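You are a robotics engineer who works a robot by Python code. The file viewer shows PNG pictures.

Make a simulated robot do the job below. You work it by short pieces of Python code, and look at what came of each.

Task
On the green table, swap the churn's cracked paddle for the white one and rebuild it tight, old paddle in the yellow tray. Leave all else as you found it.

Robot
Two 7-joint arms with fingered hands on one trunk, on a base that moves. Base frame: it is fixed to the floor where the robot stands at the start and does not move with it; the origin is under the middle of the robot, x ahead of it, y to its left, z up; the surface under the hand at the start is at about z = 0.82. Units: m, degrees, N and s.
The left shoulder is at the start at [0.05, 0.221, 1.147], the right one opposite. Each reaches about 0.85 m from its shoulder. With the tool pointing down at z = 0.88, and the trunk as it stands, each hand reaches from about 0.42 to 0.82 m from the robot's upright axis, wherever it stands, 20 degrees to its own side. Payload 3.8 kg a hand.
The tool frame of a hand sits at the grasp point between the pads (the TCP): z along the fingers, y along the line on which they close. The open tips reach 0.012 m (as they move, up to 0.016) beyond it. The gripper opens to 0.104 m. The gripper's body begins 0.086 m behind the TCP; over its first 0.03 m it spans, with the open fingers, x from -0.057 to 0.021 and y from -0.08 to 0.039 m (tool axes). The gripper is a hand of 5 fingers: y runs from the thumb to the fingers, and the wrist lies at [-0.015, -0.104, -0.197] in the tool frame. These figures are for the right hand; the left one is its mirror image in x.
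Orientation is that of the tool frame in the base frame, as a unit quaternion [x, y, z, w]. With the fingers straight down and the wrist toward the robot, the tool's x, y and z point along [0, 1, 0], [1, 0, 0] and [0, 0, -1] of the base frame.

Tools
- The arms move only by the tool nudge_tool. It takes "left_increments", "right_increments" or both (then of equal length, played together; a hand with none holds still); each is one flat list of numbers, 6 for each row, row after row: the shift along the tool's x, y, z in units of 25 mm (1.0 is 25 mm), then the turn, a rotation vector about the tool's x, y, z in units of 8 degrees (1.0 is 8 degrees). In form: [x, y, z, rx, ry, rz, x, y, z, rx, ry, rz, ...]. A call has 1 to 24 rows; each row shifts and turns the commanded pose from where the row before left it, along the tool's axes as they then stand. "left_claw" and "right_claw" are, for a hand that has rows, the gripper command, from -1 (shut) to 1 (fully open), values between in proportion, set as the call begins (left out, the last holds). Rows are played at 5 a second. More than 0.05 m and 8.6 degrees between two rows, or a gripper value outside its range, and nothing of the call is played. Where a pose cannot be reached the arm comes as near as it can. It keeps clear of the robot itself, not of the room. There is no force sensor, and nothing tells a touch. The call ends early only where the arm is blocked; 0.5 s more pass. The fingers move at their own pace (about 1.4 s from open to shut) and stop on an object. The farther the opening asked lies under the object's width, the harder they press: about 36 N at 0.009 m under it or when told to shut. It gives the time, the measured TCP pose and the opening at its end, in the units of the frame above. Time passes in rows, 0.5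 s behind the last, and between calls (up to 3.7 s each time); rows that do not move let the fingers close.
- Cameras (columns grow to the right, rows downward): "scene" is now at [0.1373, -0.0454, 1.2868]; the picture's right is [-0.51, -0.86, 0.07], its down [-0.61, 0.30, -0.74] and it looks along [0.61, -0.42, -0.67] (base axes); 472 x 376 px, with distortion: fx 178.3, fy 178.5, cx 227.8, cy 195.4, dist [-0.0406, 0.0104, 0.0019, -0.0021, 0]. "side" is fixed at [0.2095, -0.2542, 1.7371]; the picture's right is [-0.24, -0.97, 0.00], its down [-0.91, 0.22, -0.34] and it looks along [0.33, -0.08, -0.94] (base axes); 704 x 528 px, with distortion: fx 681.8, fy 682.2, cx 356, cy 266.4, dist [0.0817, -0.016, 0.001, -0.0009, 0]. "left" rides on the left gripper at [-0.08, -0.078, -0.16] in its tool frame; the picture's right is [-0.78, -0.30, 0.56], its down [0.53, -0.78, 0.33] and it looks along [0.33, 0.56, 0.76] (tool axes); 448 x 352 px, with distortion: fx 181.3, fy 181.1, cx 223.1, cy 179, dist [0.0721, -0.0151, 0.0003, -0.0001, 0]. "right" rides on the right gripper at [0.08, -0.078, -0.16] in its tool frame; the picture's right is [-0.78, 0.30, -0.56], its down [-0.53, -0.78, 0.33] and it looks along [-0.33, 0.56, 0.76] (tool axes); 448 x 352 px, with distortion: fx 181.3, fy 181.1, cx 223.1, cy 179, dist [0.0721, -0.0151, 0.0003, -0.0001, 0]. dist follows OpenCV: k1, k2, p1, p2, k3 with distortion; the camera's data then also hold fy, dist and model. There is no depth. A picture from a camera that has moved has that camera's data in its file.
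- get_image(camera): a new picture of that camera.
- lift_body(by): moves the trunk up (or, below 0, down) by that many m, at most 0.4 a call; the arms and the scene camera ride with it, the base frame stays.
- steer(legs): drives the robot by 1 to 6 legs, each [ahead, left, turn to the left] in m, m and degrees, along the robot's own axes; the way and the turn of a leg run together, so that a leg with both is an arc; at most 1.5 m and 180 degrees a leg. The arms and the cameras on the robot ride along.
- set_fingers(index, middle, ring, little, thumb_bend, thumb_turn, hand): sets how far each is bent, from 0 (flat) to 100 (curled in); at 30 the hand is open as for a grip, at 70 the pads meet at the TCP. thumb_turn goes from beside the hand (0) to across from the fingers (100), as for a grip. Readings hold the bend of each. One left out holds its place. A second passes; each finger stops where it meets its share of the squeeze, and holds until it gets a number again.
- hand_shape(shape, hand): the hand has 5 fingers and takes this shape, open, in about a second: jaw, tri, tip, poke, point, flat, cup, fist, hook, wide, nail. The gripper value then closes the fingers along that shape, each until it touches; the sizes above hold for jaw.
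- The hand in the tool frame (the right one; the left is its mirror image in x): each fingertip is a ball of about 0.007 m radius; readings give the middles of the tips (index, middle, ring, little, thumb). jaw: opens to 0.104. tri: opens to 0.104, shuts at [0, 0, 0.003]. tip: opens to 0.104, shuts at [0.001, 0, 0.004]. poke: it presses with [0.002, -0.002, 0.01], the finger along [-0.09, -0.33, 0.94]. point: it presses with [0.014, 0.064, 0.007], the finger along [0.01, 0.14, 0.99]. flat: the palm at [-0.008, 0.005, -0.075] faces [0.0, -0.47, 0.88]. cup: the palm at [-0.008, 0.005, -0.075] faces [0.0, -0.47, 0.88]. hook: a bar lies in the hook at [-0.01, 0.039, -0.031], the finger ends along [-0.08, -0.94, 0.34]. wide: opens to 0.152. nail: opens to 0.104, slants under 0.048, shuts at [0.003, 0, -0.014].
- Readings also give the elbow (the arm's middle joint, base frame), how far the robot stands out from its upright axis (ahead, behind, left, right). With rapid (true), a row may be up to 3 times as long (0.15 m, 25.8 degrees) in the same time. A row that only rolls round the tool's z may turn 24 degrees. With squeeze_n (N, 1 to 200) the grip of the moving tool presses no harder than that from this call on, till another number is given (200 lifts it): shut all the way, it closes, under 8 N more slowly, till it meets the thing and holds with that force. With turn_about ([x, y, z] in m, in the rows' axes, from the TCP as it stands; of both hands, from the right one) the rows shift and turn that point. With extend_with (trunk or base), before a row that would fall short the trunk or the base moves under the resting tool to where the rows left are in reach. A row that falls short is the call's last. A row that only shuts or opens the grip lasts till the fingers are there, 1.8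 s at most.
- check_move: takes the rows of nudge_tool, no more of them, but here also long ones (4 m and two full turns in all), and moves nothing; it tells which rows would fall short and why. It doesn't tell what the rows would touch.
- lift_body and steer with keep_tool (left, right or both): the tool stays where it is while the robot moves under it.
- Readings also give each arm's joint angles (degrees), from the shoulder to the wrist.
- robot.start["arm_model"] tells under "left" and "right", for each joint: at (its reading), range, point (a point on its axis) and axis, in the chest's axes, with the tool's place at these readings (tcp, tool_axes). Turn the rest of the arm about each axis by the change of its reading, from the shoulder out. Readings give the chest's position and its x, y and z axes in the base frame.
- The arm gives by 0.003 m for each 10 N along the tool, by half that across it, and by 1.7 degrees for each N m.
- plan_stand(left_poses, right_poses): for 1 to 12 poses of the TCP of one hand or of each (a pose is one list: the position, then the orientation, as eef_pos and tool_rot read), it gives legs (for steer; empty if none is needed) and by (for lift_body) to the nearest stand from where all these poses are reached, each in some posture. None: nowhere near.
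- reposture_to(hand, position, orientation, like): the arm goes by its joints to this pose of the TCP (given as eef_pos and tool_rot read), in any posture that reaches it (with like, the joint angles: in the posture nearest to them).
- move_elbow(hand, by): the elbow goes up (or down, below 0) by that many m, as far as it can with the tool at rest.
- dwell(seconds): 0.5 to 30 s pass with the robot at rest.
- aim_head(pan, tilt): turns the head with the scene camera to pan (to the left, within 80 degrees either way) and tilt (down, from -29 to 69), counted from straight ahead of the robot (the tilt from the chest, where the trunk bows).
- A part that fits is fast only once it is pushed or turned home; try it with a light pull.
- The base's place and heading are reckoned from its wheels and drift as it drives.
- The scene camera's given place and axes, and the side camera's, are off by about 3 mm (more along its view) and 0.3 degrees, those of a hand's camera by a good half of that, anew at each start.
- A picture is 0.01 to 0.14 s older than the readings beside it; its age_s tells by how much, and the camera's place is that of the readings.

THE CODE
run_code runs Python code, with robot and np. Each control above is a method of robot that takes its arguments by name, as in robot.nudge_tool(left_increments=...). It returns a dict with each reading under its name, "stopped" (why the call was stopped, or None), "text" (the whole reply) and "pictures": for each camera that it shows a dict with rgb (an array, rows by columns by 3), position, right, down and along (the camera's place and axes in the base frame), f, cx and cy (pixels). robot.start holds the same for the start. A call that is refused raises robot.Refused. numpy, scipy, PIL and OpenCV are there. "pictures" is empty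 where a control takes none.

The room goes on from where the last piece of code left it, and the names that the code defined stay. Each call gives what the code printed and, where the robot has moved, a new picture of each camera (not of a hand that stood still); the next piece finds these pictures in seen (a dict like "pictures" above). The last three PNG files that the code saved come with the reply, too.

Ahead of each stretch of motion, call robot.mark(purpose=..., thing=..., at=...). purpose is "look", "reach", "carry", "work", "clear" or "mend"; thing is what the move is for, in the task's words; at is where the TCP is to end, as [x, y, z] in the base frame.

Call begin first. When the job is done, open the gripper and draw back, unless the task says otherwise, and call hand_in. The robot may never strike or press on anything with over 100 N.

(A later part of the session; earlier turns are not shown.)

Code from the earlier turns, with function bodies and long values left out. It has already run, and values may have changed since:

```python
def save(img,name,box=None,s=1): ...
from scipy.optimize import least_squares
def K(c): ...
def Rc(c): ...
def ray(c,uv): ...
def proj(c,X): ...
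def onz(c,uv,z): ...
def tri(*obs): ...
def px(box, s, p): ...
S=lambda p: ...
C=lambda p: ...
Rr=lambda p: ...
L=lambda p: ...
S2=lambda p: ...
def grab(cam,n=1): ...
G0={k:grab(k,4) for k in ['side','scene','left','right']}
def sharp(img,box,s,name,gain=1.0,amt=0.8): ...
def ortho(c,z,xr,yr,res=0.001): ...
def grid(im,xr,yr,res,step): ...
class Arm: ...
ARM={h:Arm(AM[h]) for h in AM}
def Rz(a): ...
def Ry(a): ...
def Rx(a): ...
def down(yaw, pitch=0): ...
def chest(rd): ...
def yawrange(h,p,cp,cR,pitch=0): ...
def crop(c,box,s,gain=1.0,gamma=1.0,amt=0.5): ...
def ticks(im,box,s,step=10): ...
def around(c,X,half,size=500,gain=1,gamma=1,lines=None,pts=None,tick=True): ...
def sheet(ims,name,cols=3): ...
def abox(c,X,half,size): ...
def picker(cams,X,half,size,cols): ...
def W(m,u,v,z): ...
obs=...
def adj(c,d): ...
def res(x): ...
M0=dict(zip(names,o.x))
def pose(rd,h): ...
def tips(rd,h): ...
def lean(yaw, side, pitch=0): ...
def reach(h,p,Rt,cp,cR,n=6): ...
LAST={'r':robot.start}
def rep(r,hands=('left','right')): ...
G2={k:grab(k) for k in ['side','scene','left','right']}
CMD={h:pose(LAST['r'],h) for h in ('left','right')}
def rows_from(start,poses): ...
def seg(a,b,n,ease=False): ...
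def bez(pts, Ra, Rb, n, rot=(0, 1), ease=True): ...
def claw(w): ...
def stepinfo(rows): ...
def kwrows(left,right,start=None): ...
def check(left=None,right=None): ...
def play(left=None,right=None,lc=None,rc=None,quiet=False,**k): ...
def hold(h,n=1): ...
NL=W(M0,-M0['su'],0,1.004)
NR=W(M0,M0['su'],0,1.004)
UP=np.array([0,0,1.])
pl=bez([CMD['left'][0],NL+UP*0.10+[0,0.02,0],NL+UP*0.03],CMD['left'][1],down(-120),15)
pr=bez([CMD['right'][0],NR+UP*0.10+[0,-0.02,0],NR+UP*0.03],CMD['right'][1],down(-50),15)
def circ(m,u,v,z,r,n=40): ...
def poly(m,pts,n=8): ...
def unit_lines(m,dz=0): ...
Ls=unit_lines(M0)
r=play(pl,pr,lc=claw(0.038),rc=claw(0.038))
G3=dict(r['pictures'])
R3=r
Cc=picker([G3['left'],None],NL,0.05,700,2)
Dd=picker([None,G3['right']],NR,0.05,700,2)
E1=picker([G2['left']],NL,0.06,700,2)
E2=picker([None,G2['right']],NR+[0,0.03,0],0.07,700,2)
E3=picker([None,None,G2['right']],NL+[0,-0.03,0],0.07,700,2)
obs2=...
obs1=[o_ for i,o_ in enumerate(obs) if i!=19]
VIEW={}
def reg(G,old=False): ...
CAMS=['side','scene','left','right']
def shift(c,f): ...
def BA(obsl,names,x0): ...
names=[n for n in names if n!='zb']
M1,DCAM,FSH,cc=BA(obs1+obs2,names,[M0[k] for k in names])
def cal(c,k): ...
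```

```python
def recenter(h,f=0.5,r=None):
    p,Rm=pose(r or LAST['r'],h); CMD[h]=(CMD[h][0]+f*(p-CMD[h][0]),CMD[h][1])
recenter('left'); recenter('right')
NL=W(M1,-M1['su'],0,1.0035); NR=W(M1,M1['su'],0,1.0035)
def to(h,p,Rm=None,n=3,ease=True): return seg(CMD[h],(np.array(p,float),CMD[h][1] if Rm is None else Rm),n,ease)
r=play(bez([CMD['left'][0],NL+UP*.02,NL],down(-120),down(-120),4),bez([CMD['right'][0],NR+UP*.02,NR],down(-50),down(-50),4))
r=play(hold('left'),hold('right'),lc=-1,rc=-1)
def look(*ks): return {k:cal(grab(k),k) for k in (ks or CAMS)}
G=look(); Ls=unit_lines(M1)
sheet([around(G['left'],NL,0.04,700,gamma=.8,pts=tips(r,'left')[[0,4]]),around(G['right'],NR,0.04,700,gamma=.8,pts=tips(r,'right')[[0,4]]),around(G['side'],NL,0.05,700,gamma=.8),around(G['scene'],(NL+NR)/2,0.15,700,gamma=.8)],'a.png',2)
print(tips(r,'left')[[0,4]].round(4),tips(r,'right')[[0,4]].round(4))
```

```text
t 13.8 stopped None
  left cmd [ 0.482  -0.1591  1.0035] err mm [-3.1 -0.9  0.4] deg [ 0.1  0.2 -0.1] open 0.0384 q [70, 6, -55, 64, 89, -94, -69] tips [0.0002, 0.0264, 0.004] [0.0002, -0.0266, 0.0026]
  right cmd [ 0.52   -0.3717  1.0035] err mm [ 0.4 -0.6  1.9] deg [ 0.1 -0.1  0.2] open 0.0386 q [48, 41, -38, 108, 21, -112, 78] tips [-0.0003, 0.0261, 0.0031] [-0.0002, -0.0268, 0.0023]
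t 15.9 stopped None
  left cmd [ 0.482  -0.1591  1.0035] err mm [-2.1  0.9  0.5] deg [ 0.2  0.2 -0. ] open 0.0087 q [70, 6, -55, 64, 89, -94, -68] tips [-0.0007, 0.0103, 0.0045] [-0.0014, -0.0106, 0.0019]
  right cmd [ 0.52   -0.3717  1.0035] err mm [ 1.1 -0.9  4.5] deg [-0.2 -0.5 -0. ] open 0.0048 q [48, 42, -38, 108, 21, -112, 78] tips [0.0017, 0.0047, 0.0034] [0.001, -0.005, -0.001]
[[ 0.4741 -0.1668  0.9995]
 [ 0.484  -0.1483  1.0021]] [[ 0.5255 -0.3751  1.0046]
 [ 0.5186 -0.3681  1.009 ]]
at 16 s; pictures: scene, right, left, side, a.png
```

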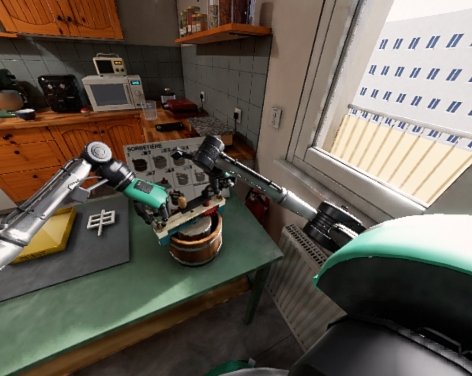

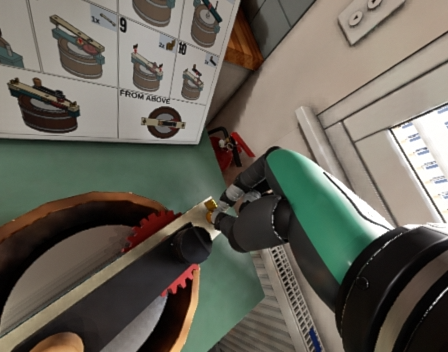

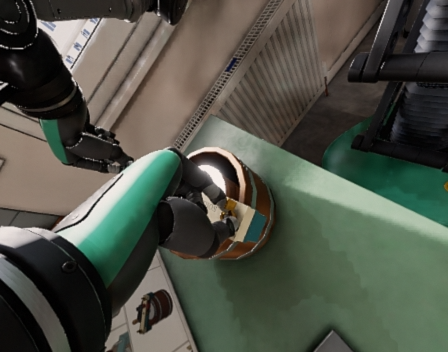

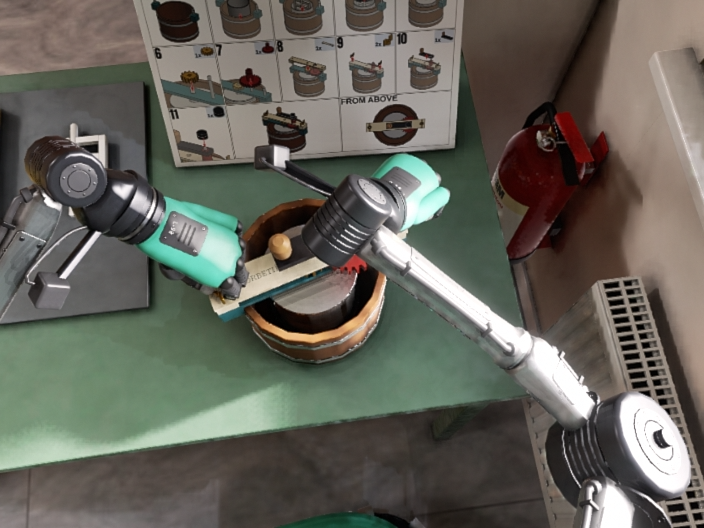

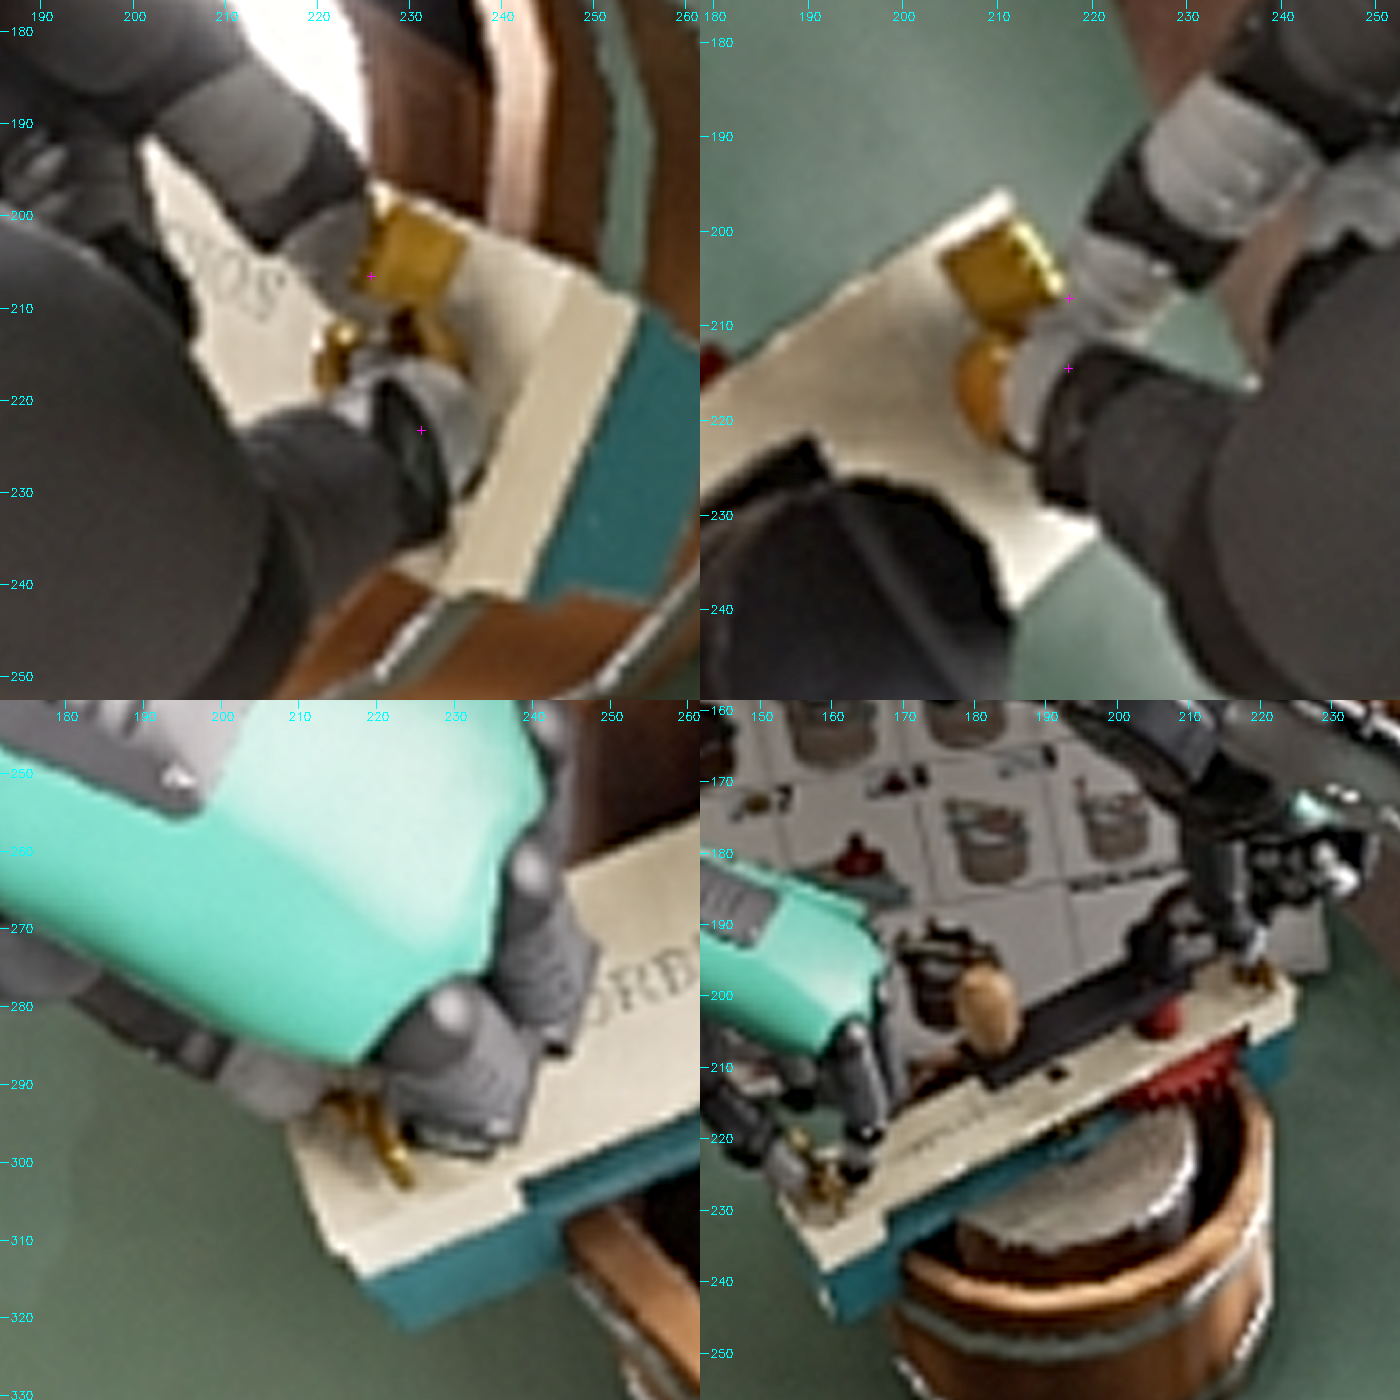

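```python
def fkread(r,h,ch=None):
    cp_,cR_=ch or chest(r); x,Rm,_,_=ARM[h].fk(np.radians(r[h+'_joint angles'])); return cp_+cR_@x
for rr in (R3,r):
    print(rr['chest position'],rr['chest axes'],rr['robot x, y, heading'],rr['trunk travel left (down, up)'])
    for h in('left','right'): print(h,rr[h+'_eef_pos'],((fkread(rr,h)-rr[h+'_eef_pos'])*1000).round(1),rr[h+'_joint angles'],rr[h+'_bend'])
def nut_lines(m,s,dz=0,ang=0):
    u=s*m['su']; Ls=[circ(m,u,0,m['zc']+dz,0.008),circ(m,u,0,m['zc']+0.009+dz,0.007)]
    return Ls
sheet([around(cal(G3['left'],'left'),NL,0.025,700,gamma=.8,lines=nut_lines(M1,-1)),around(cal(G3['right'],'right'),NR,0.025,700,gamma=.8,lines=nut_lines(M1,1)),
       around(G['left'],NL,0.035,700,gamma=.8,lines=nut_lines(M1,-1)+Ls),around(G['right'],NR,0.035,700,gamma=.8,lines=nut_lines(M1,1)+Ls)],'a.png',2)
```

```text
[-0.0114, -0.097, 1.2318] [[0.998, 0.0015, -0.0628], [-0.0015, 1.0, -0.0001], [0.0628, 0.0002, 0.998]] [-0.0005, -0.0966, 0.1] [-0.305, 0.151]
left [0.4857, -0.1579, 1.0352] [-0.1 -0.8 -0. ] [73.6, 5.6, -53.8, 62.7, 90.9, -96.2, -67.5] [55.0, 93.0, 95.0, 96.0, 55.0, 100.0]
right [0.5208, -0.3711, 1.0344] [ 0.4  0.6 -0.6] [51.2, 40.9, -37.1, 107.9, 22.9, -114.9, 76.8] [55.0, 93.0, 95.0, 96.0, 55.0, 100.0]
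[-0.0118, -0.0967, 1.2319] [[0.9981, 0.0016, -0.0624], [-0.0016, 1.0, -0.0003], [0.0624, 0.0004, 0.9981]] [-0.0005, -0.0966, 0.1] [-0.305, 0.151]
left [0.4799, -0.1582, 1.004] [ 0.6  0.4 -0.1] [70.1, 6.5, -54.7, 64.3, 89.2, -94.1, -68.5] [68.0, 97.0, 99.0, 100.0, 65.0, 100.0]
right [0.5211, -0.3726, 1.008] [-0.4  1.  -0. ] [47.8, 41.5, -37.7, 108.1, 21.1, -111.8, 78.3] [71.0, 97.0, 98.0, 100.0, 68.0, 100.0]
at 16 s; pictures: a.png
```

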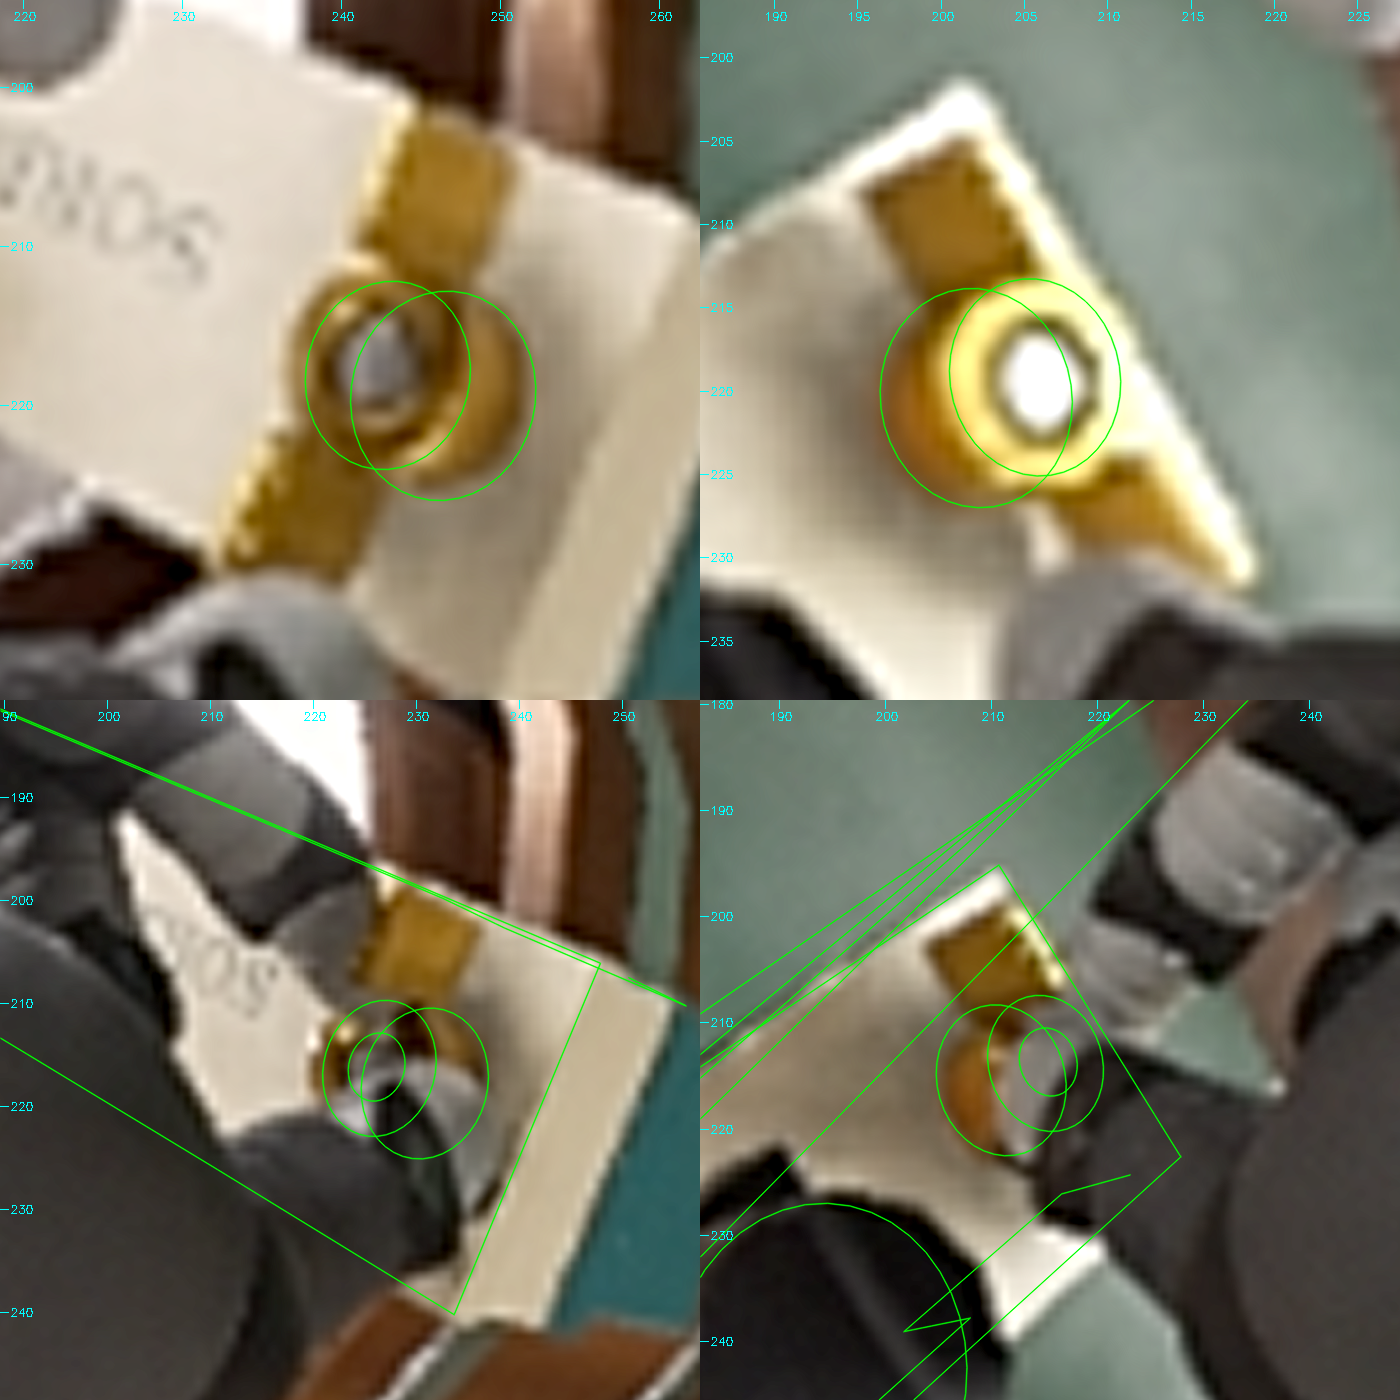

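```python
robot.mark(purpose='mend',thing="the churn's two wing nuts",at=NL.round(4).tolist())
def proj_ok(c,X): return ((np.atleast_2d(X)-c['position'])@Rc(c)[2]>0.03).all()
r=play(hold('left'),hold('right'),lc=claw(0.026),rc=claw(0.026))
```

```text
t 17.6 stopped None
  left cmd [ 0.482  -0.1591  1.0035] err mm [-1.4 -1.   0. ] deg [ 0.1  0.2 -0.1] open 0.0284 q [70, 6, -55, 64, 89, -94, -69] tips [0.0002, 0.02, 0.0038] [0.0002, -0.0224, 0.0033]
  right cmd [ 0.52   -0.3717  1.0035] err mm [-0.9 -0.3  3.1] deg [ 0.2 -0.2  0.2] open 0.0259 q [48, 41, -38, 108, 21, -112, 78] tips [-0.0002, 0.0212, 0.0039] [0.0003, -0.0211, 0.0033]
at 18 s; pictures: scene, right, left, side
```

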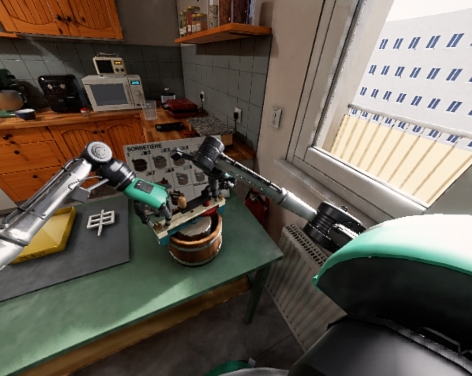

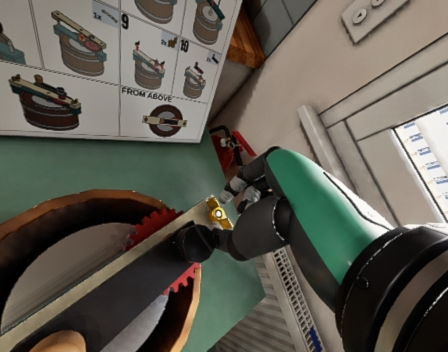

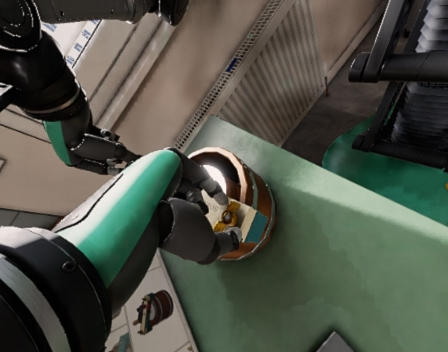

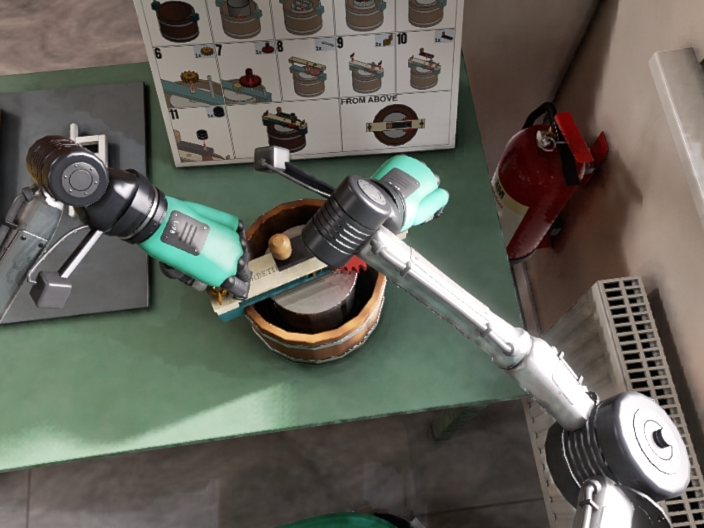

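```python
def sn(k): return cal(seen[k],k)
def safe(c,Ls): return [L_ for L_ in Ls if (np.abs(proj(c,L_[0] if isinstance(L_,tuple) else L_)-[c['cx'],c['cy']])<1.3*c['cx']).all()]
G={k:sn(k) for k in CAMS}
cap=[circ(M1,M1['ucap'],0,M1['zcap'],0.012),circ(M1,M1['ucap'],0,M1['zcap']-.018,0.012)]
sheet([around(G['right'],NR+[0,.02,0.01],0.05,700,gamma=.5,lines=cap+nut_lines(M1,1),pts=tips(r,'right')[[0,4]]),around(G['scene'],NR+[0,.02,0.02],0.07,700,gamma=.55,pts=tips(r,'right')[[0,4]]),around(G['left'],NR+[0,.02,0.02],0.09,700,gamma=.55),around(G['left'],NL,0.035,700,gamma=.7,lines=nut_lines(M1,-1),pts=tips(r,'left')[[0,4]])],'a.png',2)
for h in('left','right'): print(h,r[h+'_eef_pos'],((fkread(r,h)-r[h+'_eef_pos'])*1000).round(1),r[h+'_joint angles'],r['chest position'])
```

```text
left [0.4806, -0.1601, 1.0035] [ 0.1 -0.1  0.9] [70.2, 6.3, -54.7, 64.1, 89.3, -94.0, -68.6] [-0.0116, -0.0974, 1.2318]
right [0.5191, -0.372, 1.0066] [ 0.5  1.5 -1.3] [47.6, 41.4, -37.7, 108.1, 21.4, -111.8, 78.3] [-0.0116, -0.0974, 1.2318]
at 18 s; pictures: a.png
```

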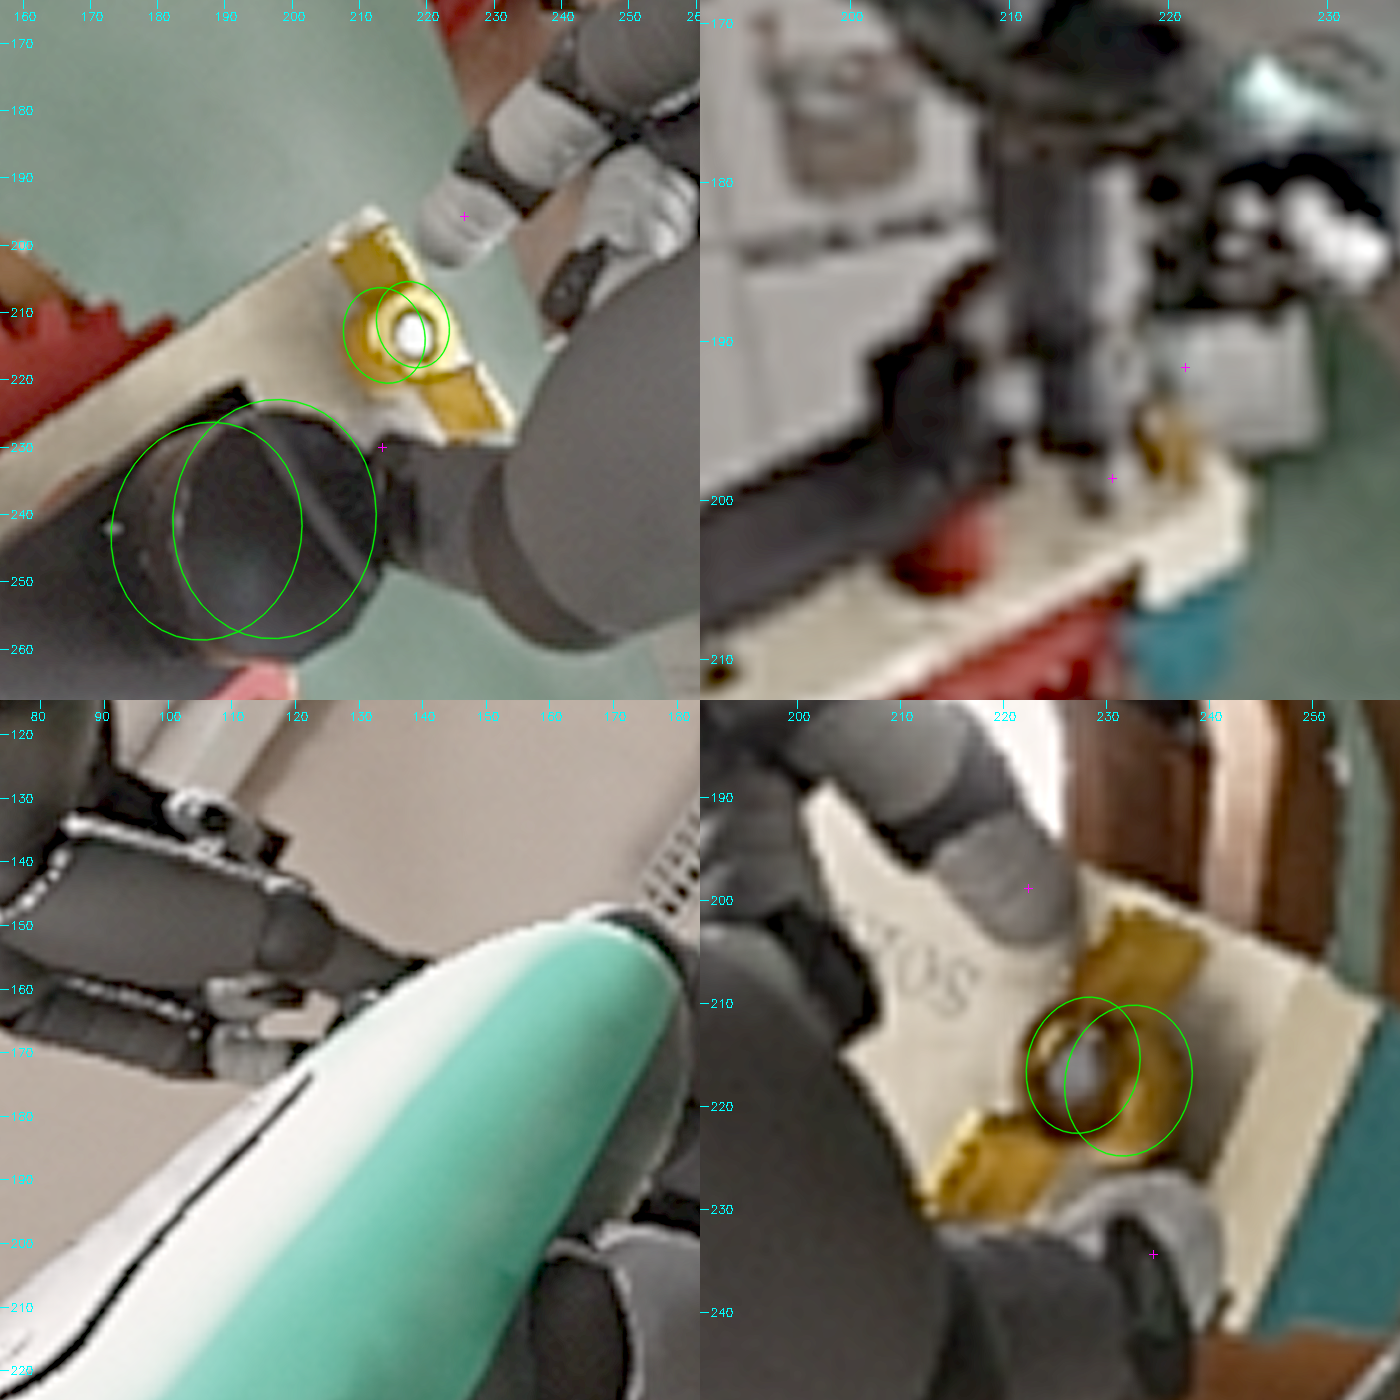

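```python
CMD['left']=(CMD['left'][0]+[-0.0016,-0.0002,0.0003],CMD['left'][1]); CMD['right']=(CMD['right'][0]+[0,0,0.002],CMD['right'][1])
NL=W(M1,-M1['su'],0,1.0012); NR=W(M1,M1['su'],0,1.0012)
PT=3
r=play(to('left',NL,down(-120,PT),2),to('right',NR,down(-50,PT),2))
r=play(hold('left'),hold('right'),lc=-1,rc=-1,squeeze_n=10)
def nutview(G,r,name='a.png',dz=(0,0)):
    sheet([around(G['left'],NL,0.035,600,gamma=.7,pts=tips(r,'left')[[0,4]],lines=nut_lines(M1,-1,dz[0])),around(G['right'],NR,0.035,600,gamma=.7,pts=tips(r,'right')[[0,4]],lines=nut_lines(M1,1,dz[1])),around(G['side'],(NL+NR)/2,0.15,600,gamma=.8,lines=unit_lines(M1)),around(G['scene'],(NL+NR)/2,0.15,600,gamma=.7)],name,2)
G=look(); nutview(G,r)
```

```text
t 18.5 stopped None
  left cmd [ 0.482  -0.1591  1.0012] err mm [-0.6  0.2 -0.1] deg [ 0.2  0.2 -0.2] open 0.0276 q [69, 6, -54, 62, 91, -94, -71] tips [0.0002, 0.02, 0.0038] [0.0002, -0.0224, 0.0033]
  right cmd [ 0.52   -0.3717  1.0012] err mm [0.2 1.1 1.8] deg [0.4 0.1 0.2] open 0.0261 q [47, 42, -39, 109, 19, -111, 79] tips [-0.0002, 0.0212, 0.0039] [0.0003, -0.0211, 0.0033]
t 20.2 stopped None
  left cmd [ 0.482  -0.1591  1.0012] err mm [-1.   0.2  0.5] deg [ 0.4  0.1 -0. ] open 0.0147 q [69, 6, -54, 63, 91, -94, -70] tips [-0.001, 0.0108, 0.0039] [-0.0021, -0.0204, 0.0028]
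  right cmd [ 0.52   -0.3717  1.0012] err mm [ 0.3 -0.1  1.7] deg [ 0.3 -0.   0.2] open 0.0064 q [47, 42, -39, 109, 19, -111, 79] tips [0.0006, 0.0116, 0.0054] [0.0012, -0.0121, 0.0028]
at 20 s; pictures: scene, right, left, side, a.png
```

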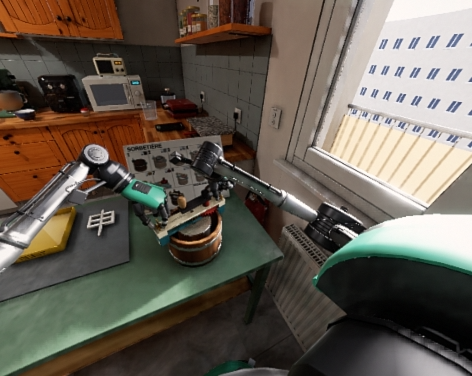

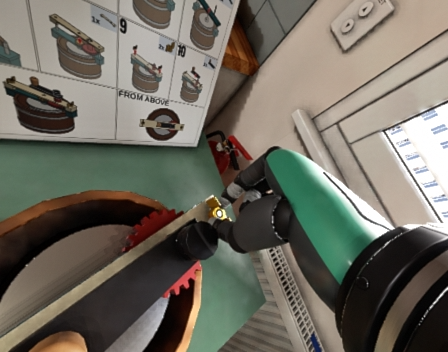

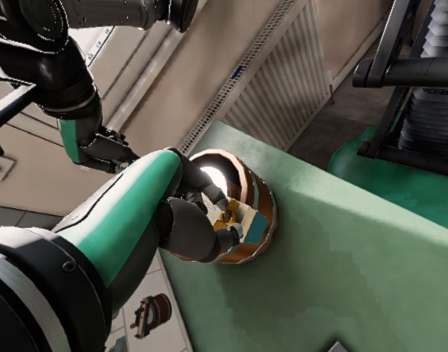

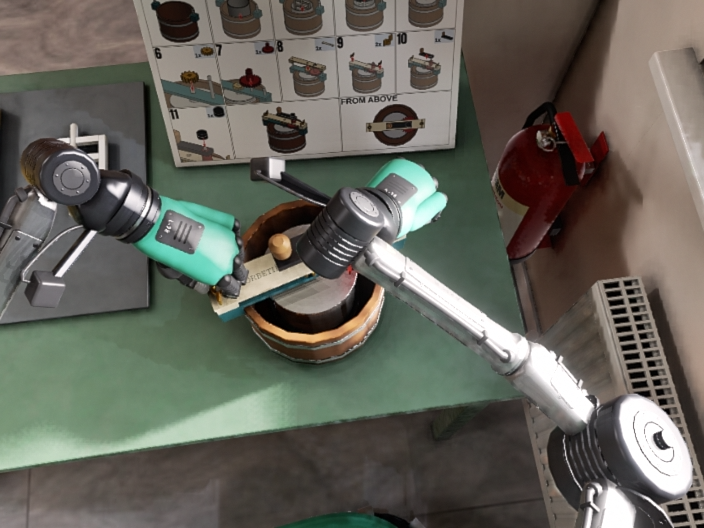

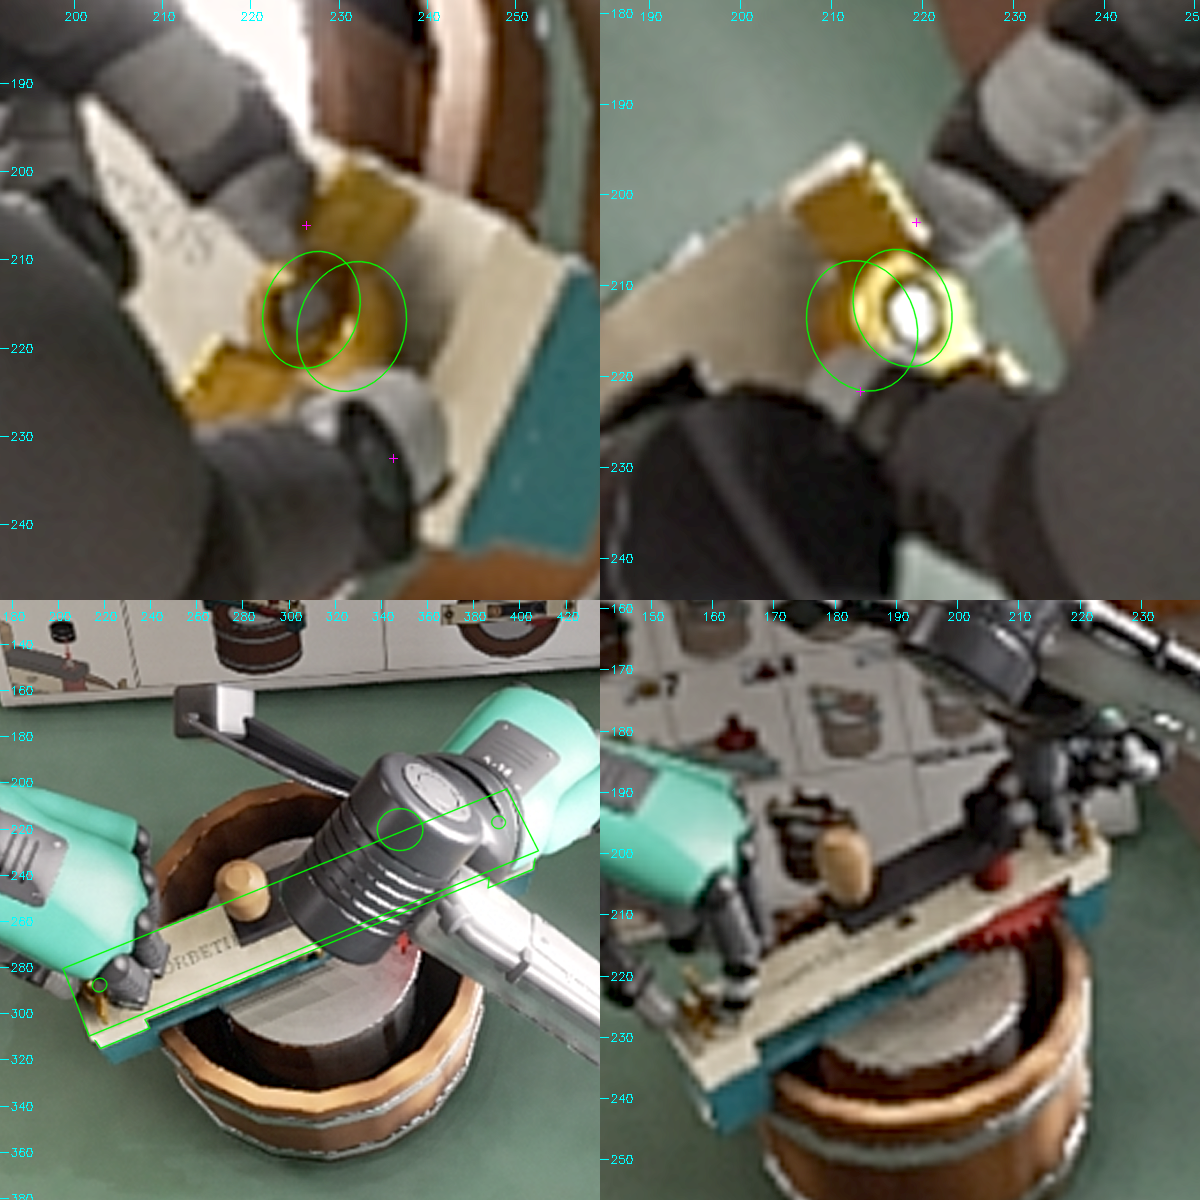

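```python
robot.mark(purpose='work',thing="the churn's two wing nuts (unscrew)",at=NL.round(4).tolist())
def turn(h,P0,y0,y1,n,z0,z1,pt=None):
    pt=PT if pt is None else pt
    return [(np.r_[P0[:2],z0+(z1-z0)*i/n],down(y0+(y1-y0)*i/n,pt)) for i in range(1,n+1)]
pl=[(np.r_[NL[:2]+[0.0005,0],1.003],down(-120,PT))]+turn('left',NL+[.0005,0,0],-120,-48,9,1.003,1.003)
pr=[(np.r_[NR[:2],1.002],down(-50,PT))]+turn('right',NR,-50,4,9,1.002,1.002)
r=play(pl,pr)
G=look(); nutview(G,r)
```

```text
t 22.8 stopped None
  left cmd [ 0.4825 -0.1591  1.003 ] err mm [ 0.5 -1.3 -0.7] deg [-0.2  0.1 -0. ] open 0.0146 q [58, 20, -56, 102, 48, -75, 16] tips [-0.0011, 0.0102, 0.0035] [-0.0014, -0.0147, 0.0012]
  right cmd [ 0.52   -0.3717  1.002 ] err mm [ 0.6 -0.3  0.9] deg [-0.  -0.2 -0.4] open 0.007 q [38, 61, -31, 114, 48, -72, 34] tips [0.0006, 0.0116, 0.0054] [0.0012, -0.0121, 0.0028]
at 23 s; pictures: scene, right, left, side, a.png
```

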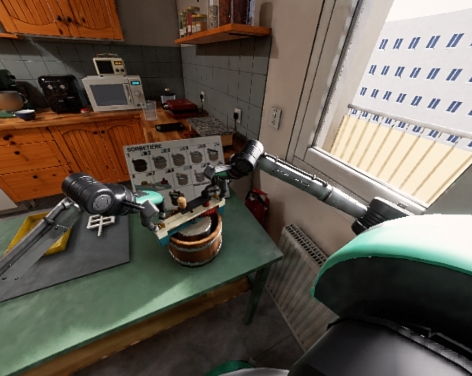

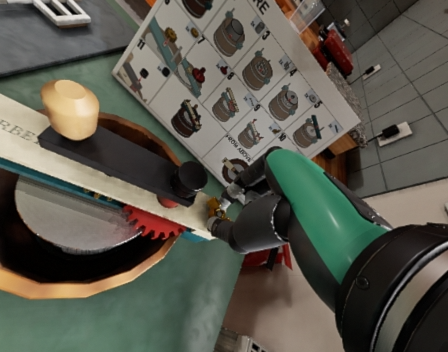

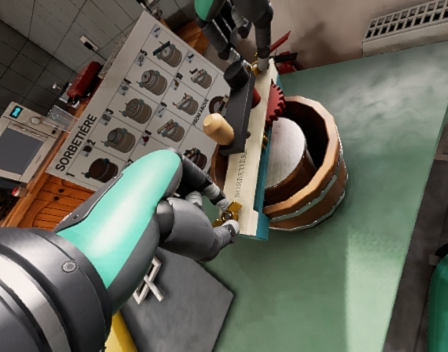

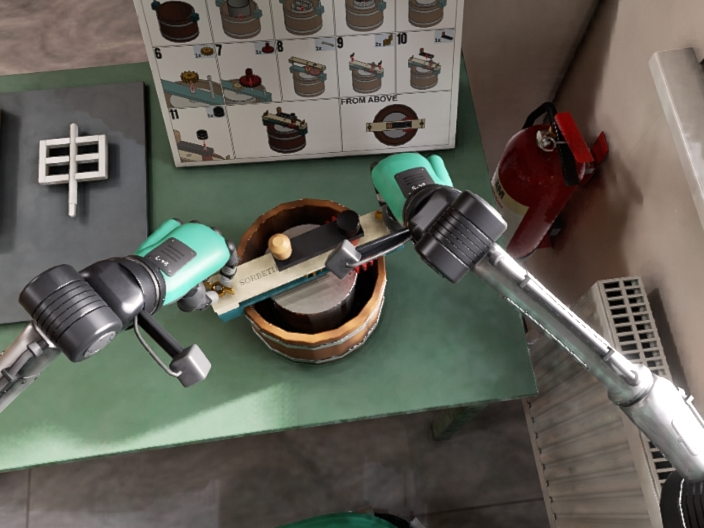

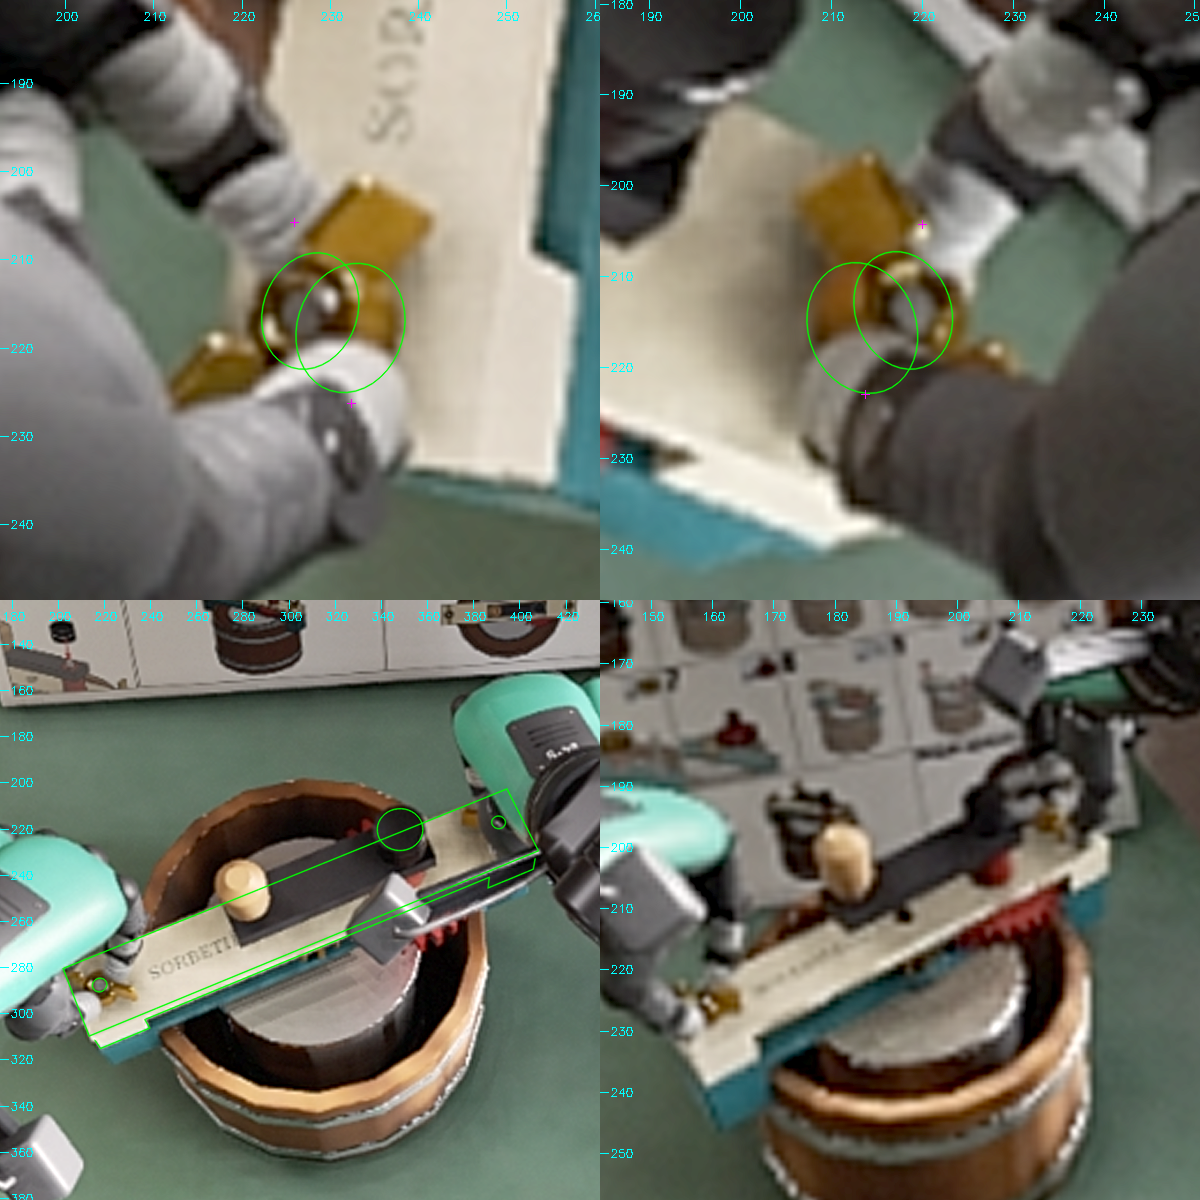

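```python
pl=turn('left',NL,-48,60,13,1.003,1.0035)
pr=turn('right',NR,4,70,13,1.002,1.003)
r=play(pl,pr)
G=look(); nutview(G,r)
```

```text
t 26.0 stopped None
  left cmd [ 0.482  -0.1591  1.0035] err mm [ 1.7  1.2 -0.1] deg [ 0.3 -0.2  0.3] open 0.0147 q [90, -6, -93, 71, 59, -116, 132] tips [-0.0009, 0.0083, 0.0031] [0.0005, -0.0156, 0.0019]
  right cmd [ 0.52   -0.3717  1.003 ] err mm [0.7 0.2 0.2] deg [-0.  -0.2  0.3] open 0.008 q [48, 53, -31, 85, 94, -82, -53] tips [0.001, 0.0105, 0.0036] [-0.0004, -0.0133, 0.0024]
at 26 s; pictures: scene, right, left, side, a.png
```

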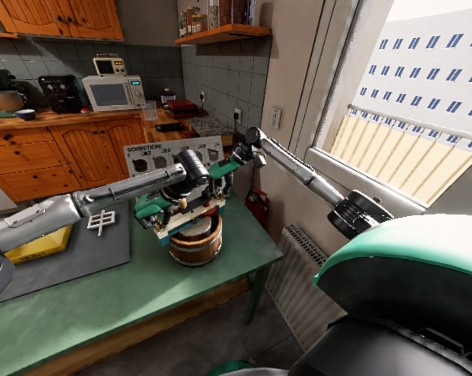

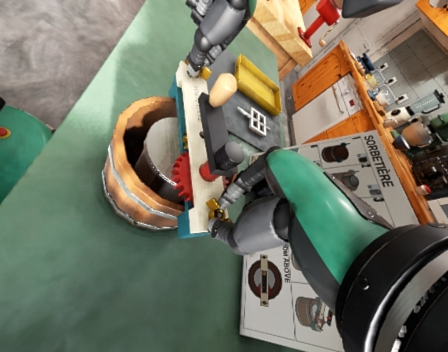

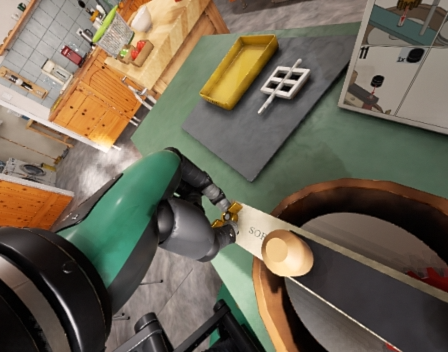

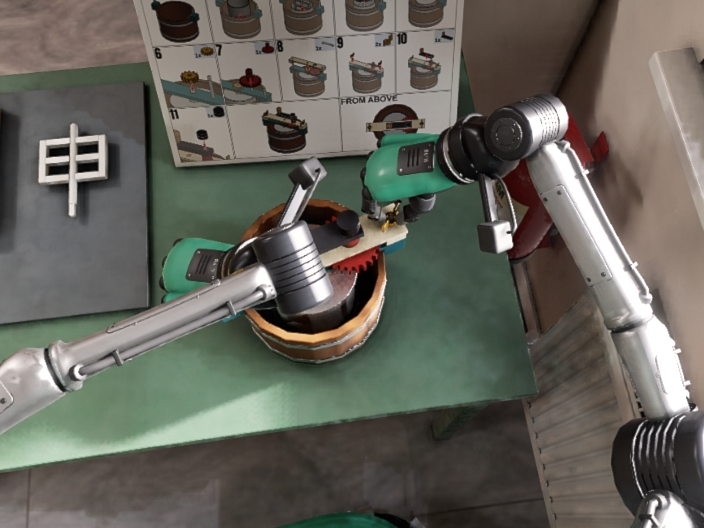

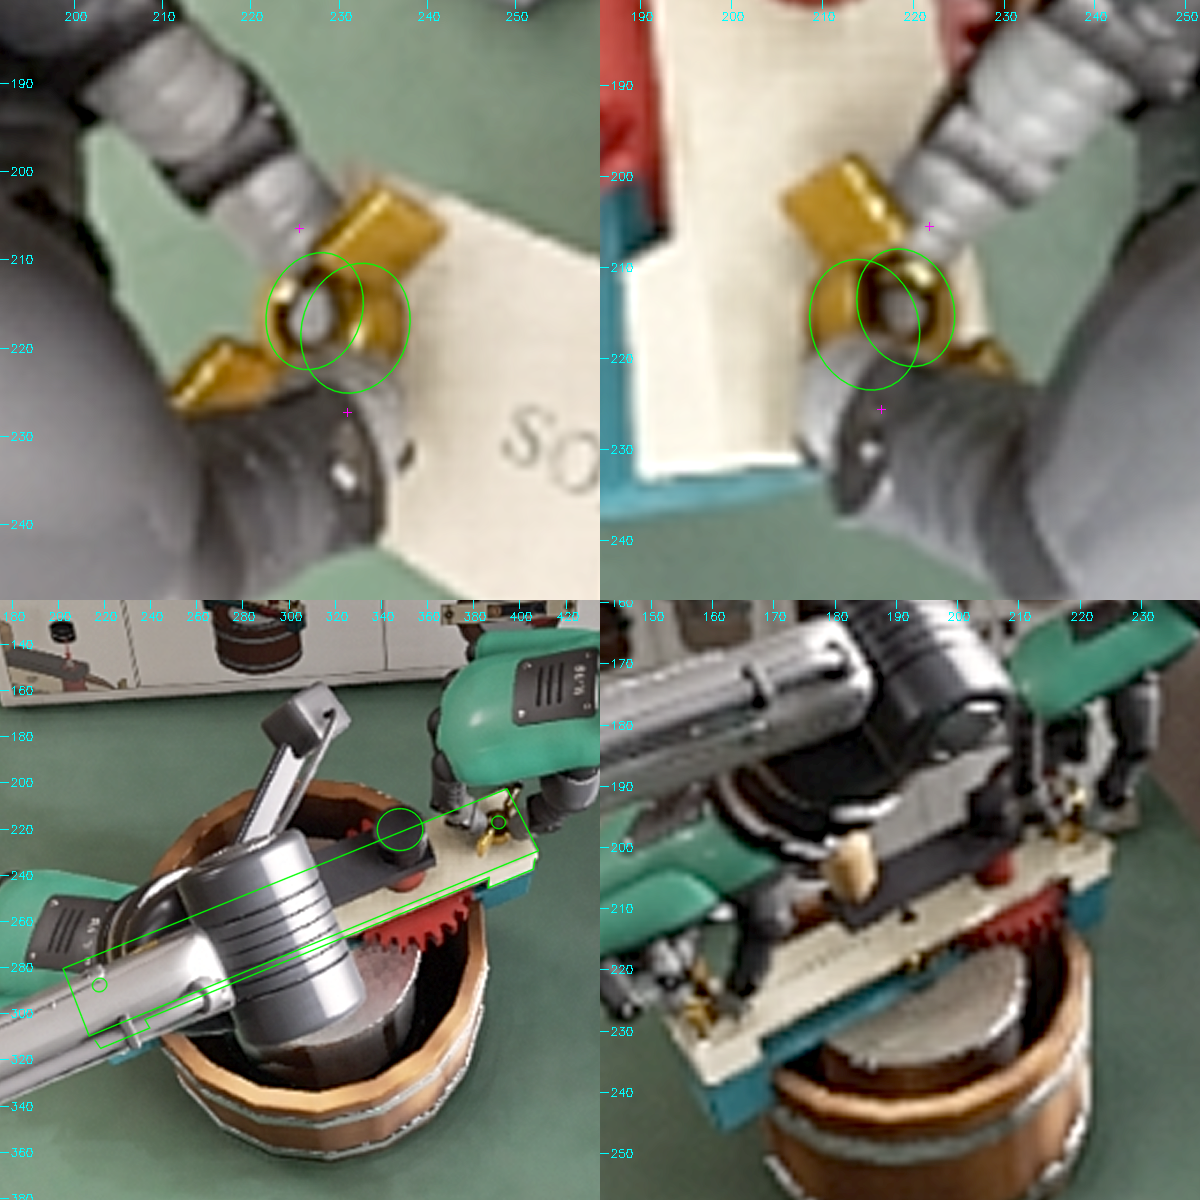

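```python
def onplane(c,uv,p0,n):
    o,d=ray(c,uv); return o+d*((np.array(p0)-o)@n)/(d@n)
cl=cc[id(G3['left'])]; cr=cc[id(G3['right'])]
NLo=W(M1,-M1['su'],0,1.0035); NRo=W(M1,M1['su'],0,1.0035)
pkl=picker([cal(G3['left'],'left')],NLo,0.025,700,2); pkr=picker([None,cal(G3['right'],'right')],NRo,0.025,700,2)
vv=np.array([np.cos(np.radians(10)),np.sin(np.radians(10)),0]); uu=np.array([vv[1],-vv[0],0])
for c,pk,P0,s,pts_ in((cl,pkl,NLo,-1,[(425,97),(520,165),(482,283),(358,248),(280,437),(222,555),(345,585),(385,470)]),(cr,pkr,NRo,-1,[(965,137),(857,190),(930,315),(1035,265),(1140,452),(1250,585),(1070,515)])):
    for p in pts_:
        X=onplane(c,pk(*p)[1],P0+s*uu*0.0013,uu); print(p,'r %.4f z %.4f'%((X-P0)@vv,X[2]-M1['zc']))
def wing_lines(P0,zb,hd):
    e=np.array([np.cos(np.radians(hd)),np.sin(np.radians(hd)),0]); b=np.r_[P0[:2],zb]; out=[]
    for s in(-1,1): out.append(np.array([b+s*e*r_+UP*z for r_,z in((0.0065,0.0035),(0.0195,0.0075),(0.0175,0.0175),(0.0075,0.013),(0.0065,0.0035))]))
    a=np.linspace(0,2*np.pi,30); ring=lambda r_,z:b+np.c_[r_*np.cos(a),r_*np.sin(a),0*a+z]
    return out+[ring(0.0075,0),ring(0.007,0.009)]
sheet([around(cl,NLo,0.025,600,gamma=.8,lines=wing_lines(NL,M1['zc'],10)),around(cr,NRo,0.025,600,gamma=.8,lines=wing_lines(NR,M1['zc'],10)),
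       around(G['left'],NL,0.025,600,gamma=.8,lines=wing_lines(NL,M1['zc'],175)),around(G['right'],NR,0.025,600,gamma=.8,lines=wing_lines(NR,M1['zc'],128))],'a.png',2)
```

```text
(425, 97) r -0.0196 z 0.0211
(520, 165) r -0.0184 z 0.0043
(482, 283) r -0.0090 z 0.0027
(358, 248) r -0.0077 z 0.0215
(280, 437) r 0.0068 z 0.0214
(222, 555) r 0.0159 z 0.0224
(345, 585) r 0.0159 z 0.0044
(385, 470) r 0.0068 z 0.0055
(965, 137) r 0.0177 z 0.0206
(857, 190) r 0.0176 z 0.0036
(930, 315) r 0.0070 z 0.0031
(1035, 265) r 0.0075 z 0.0196
(1140, 452) r -0.0074 z 0.0186
(1250, 585) r -0.0186 z 0.0219
(1070, 515) r -0.0105 z 0.0054
at 26 s; pictures: a.png
```

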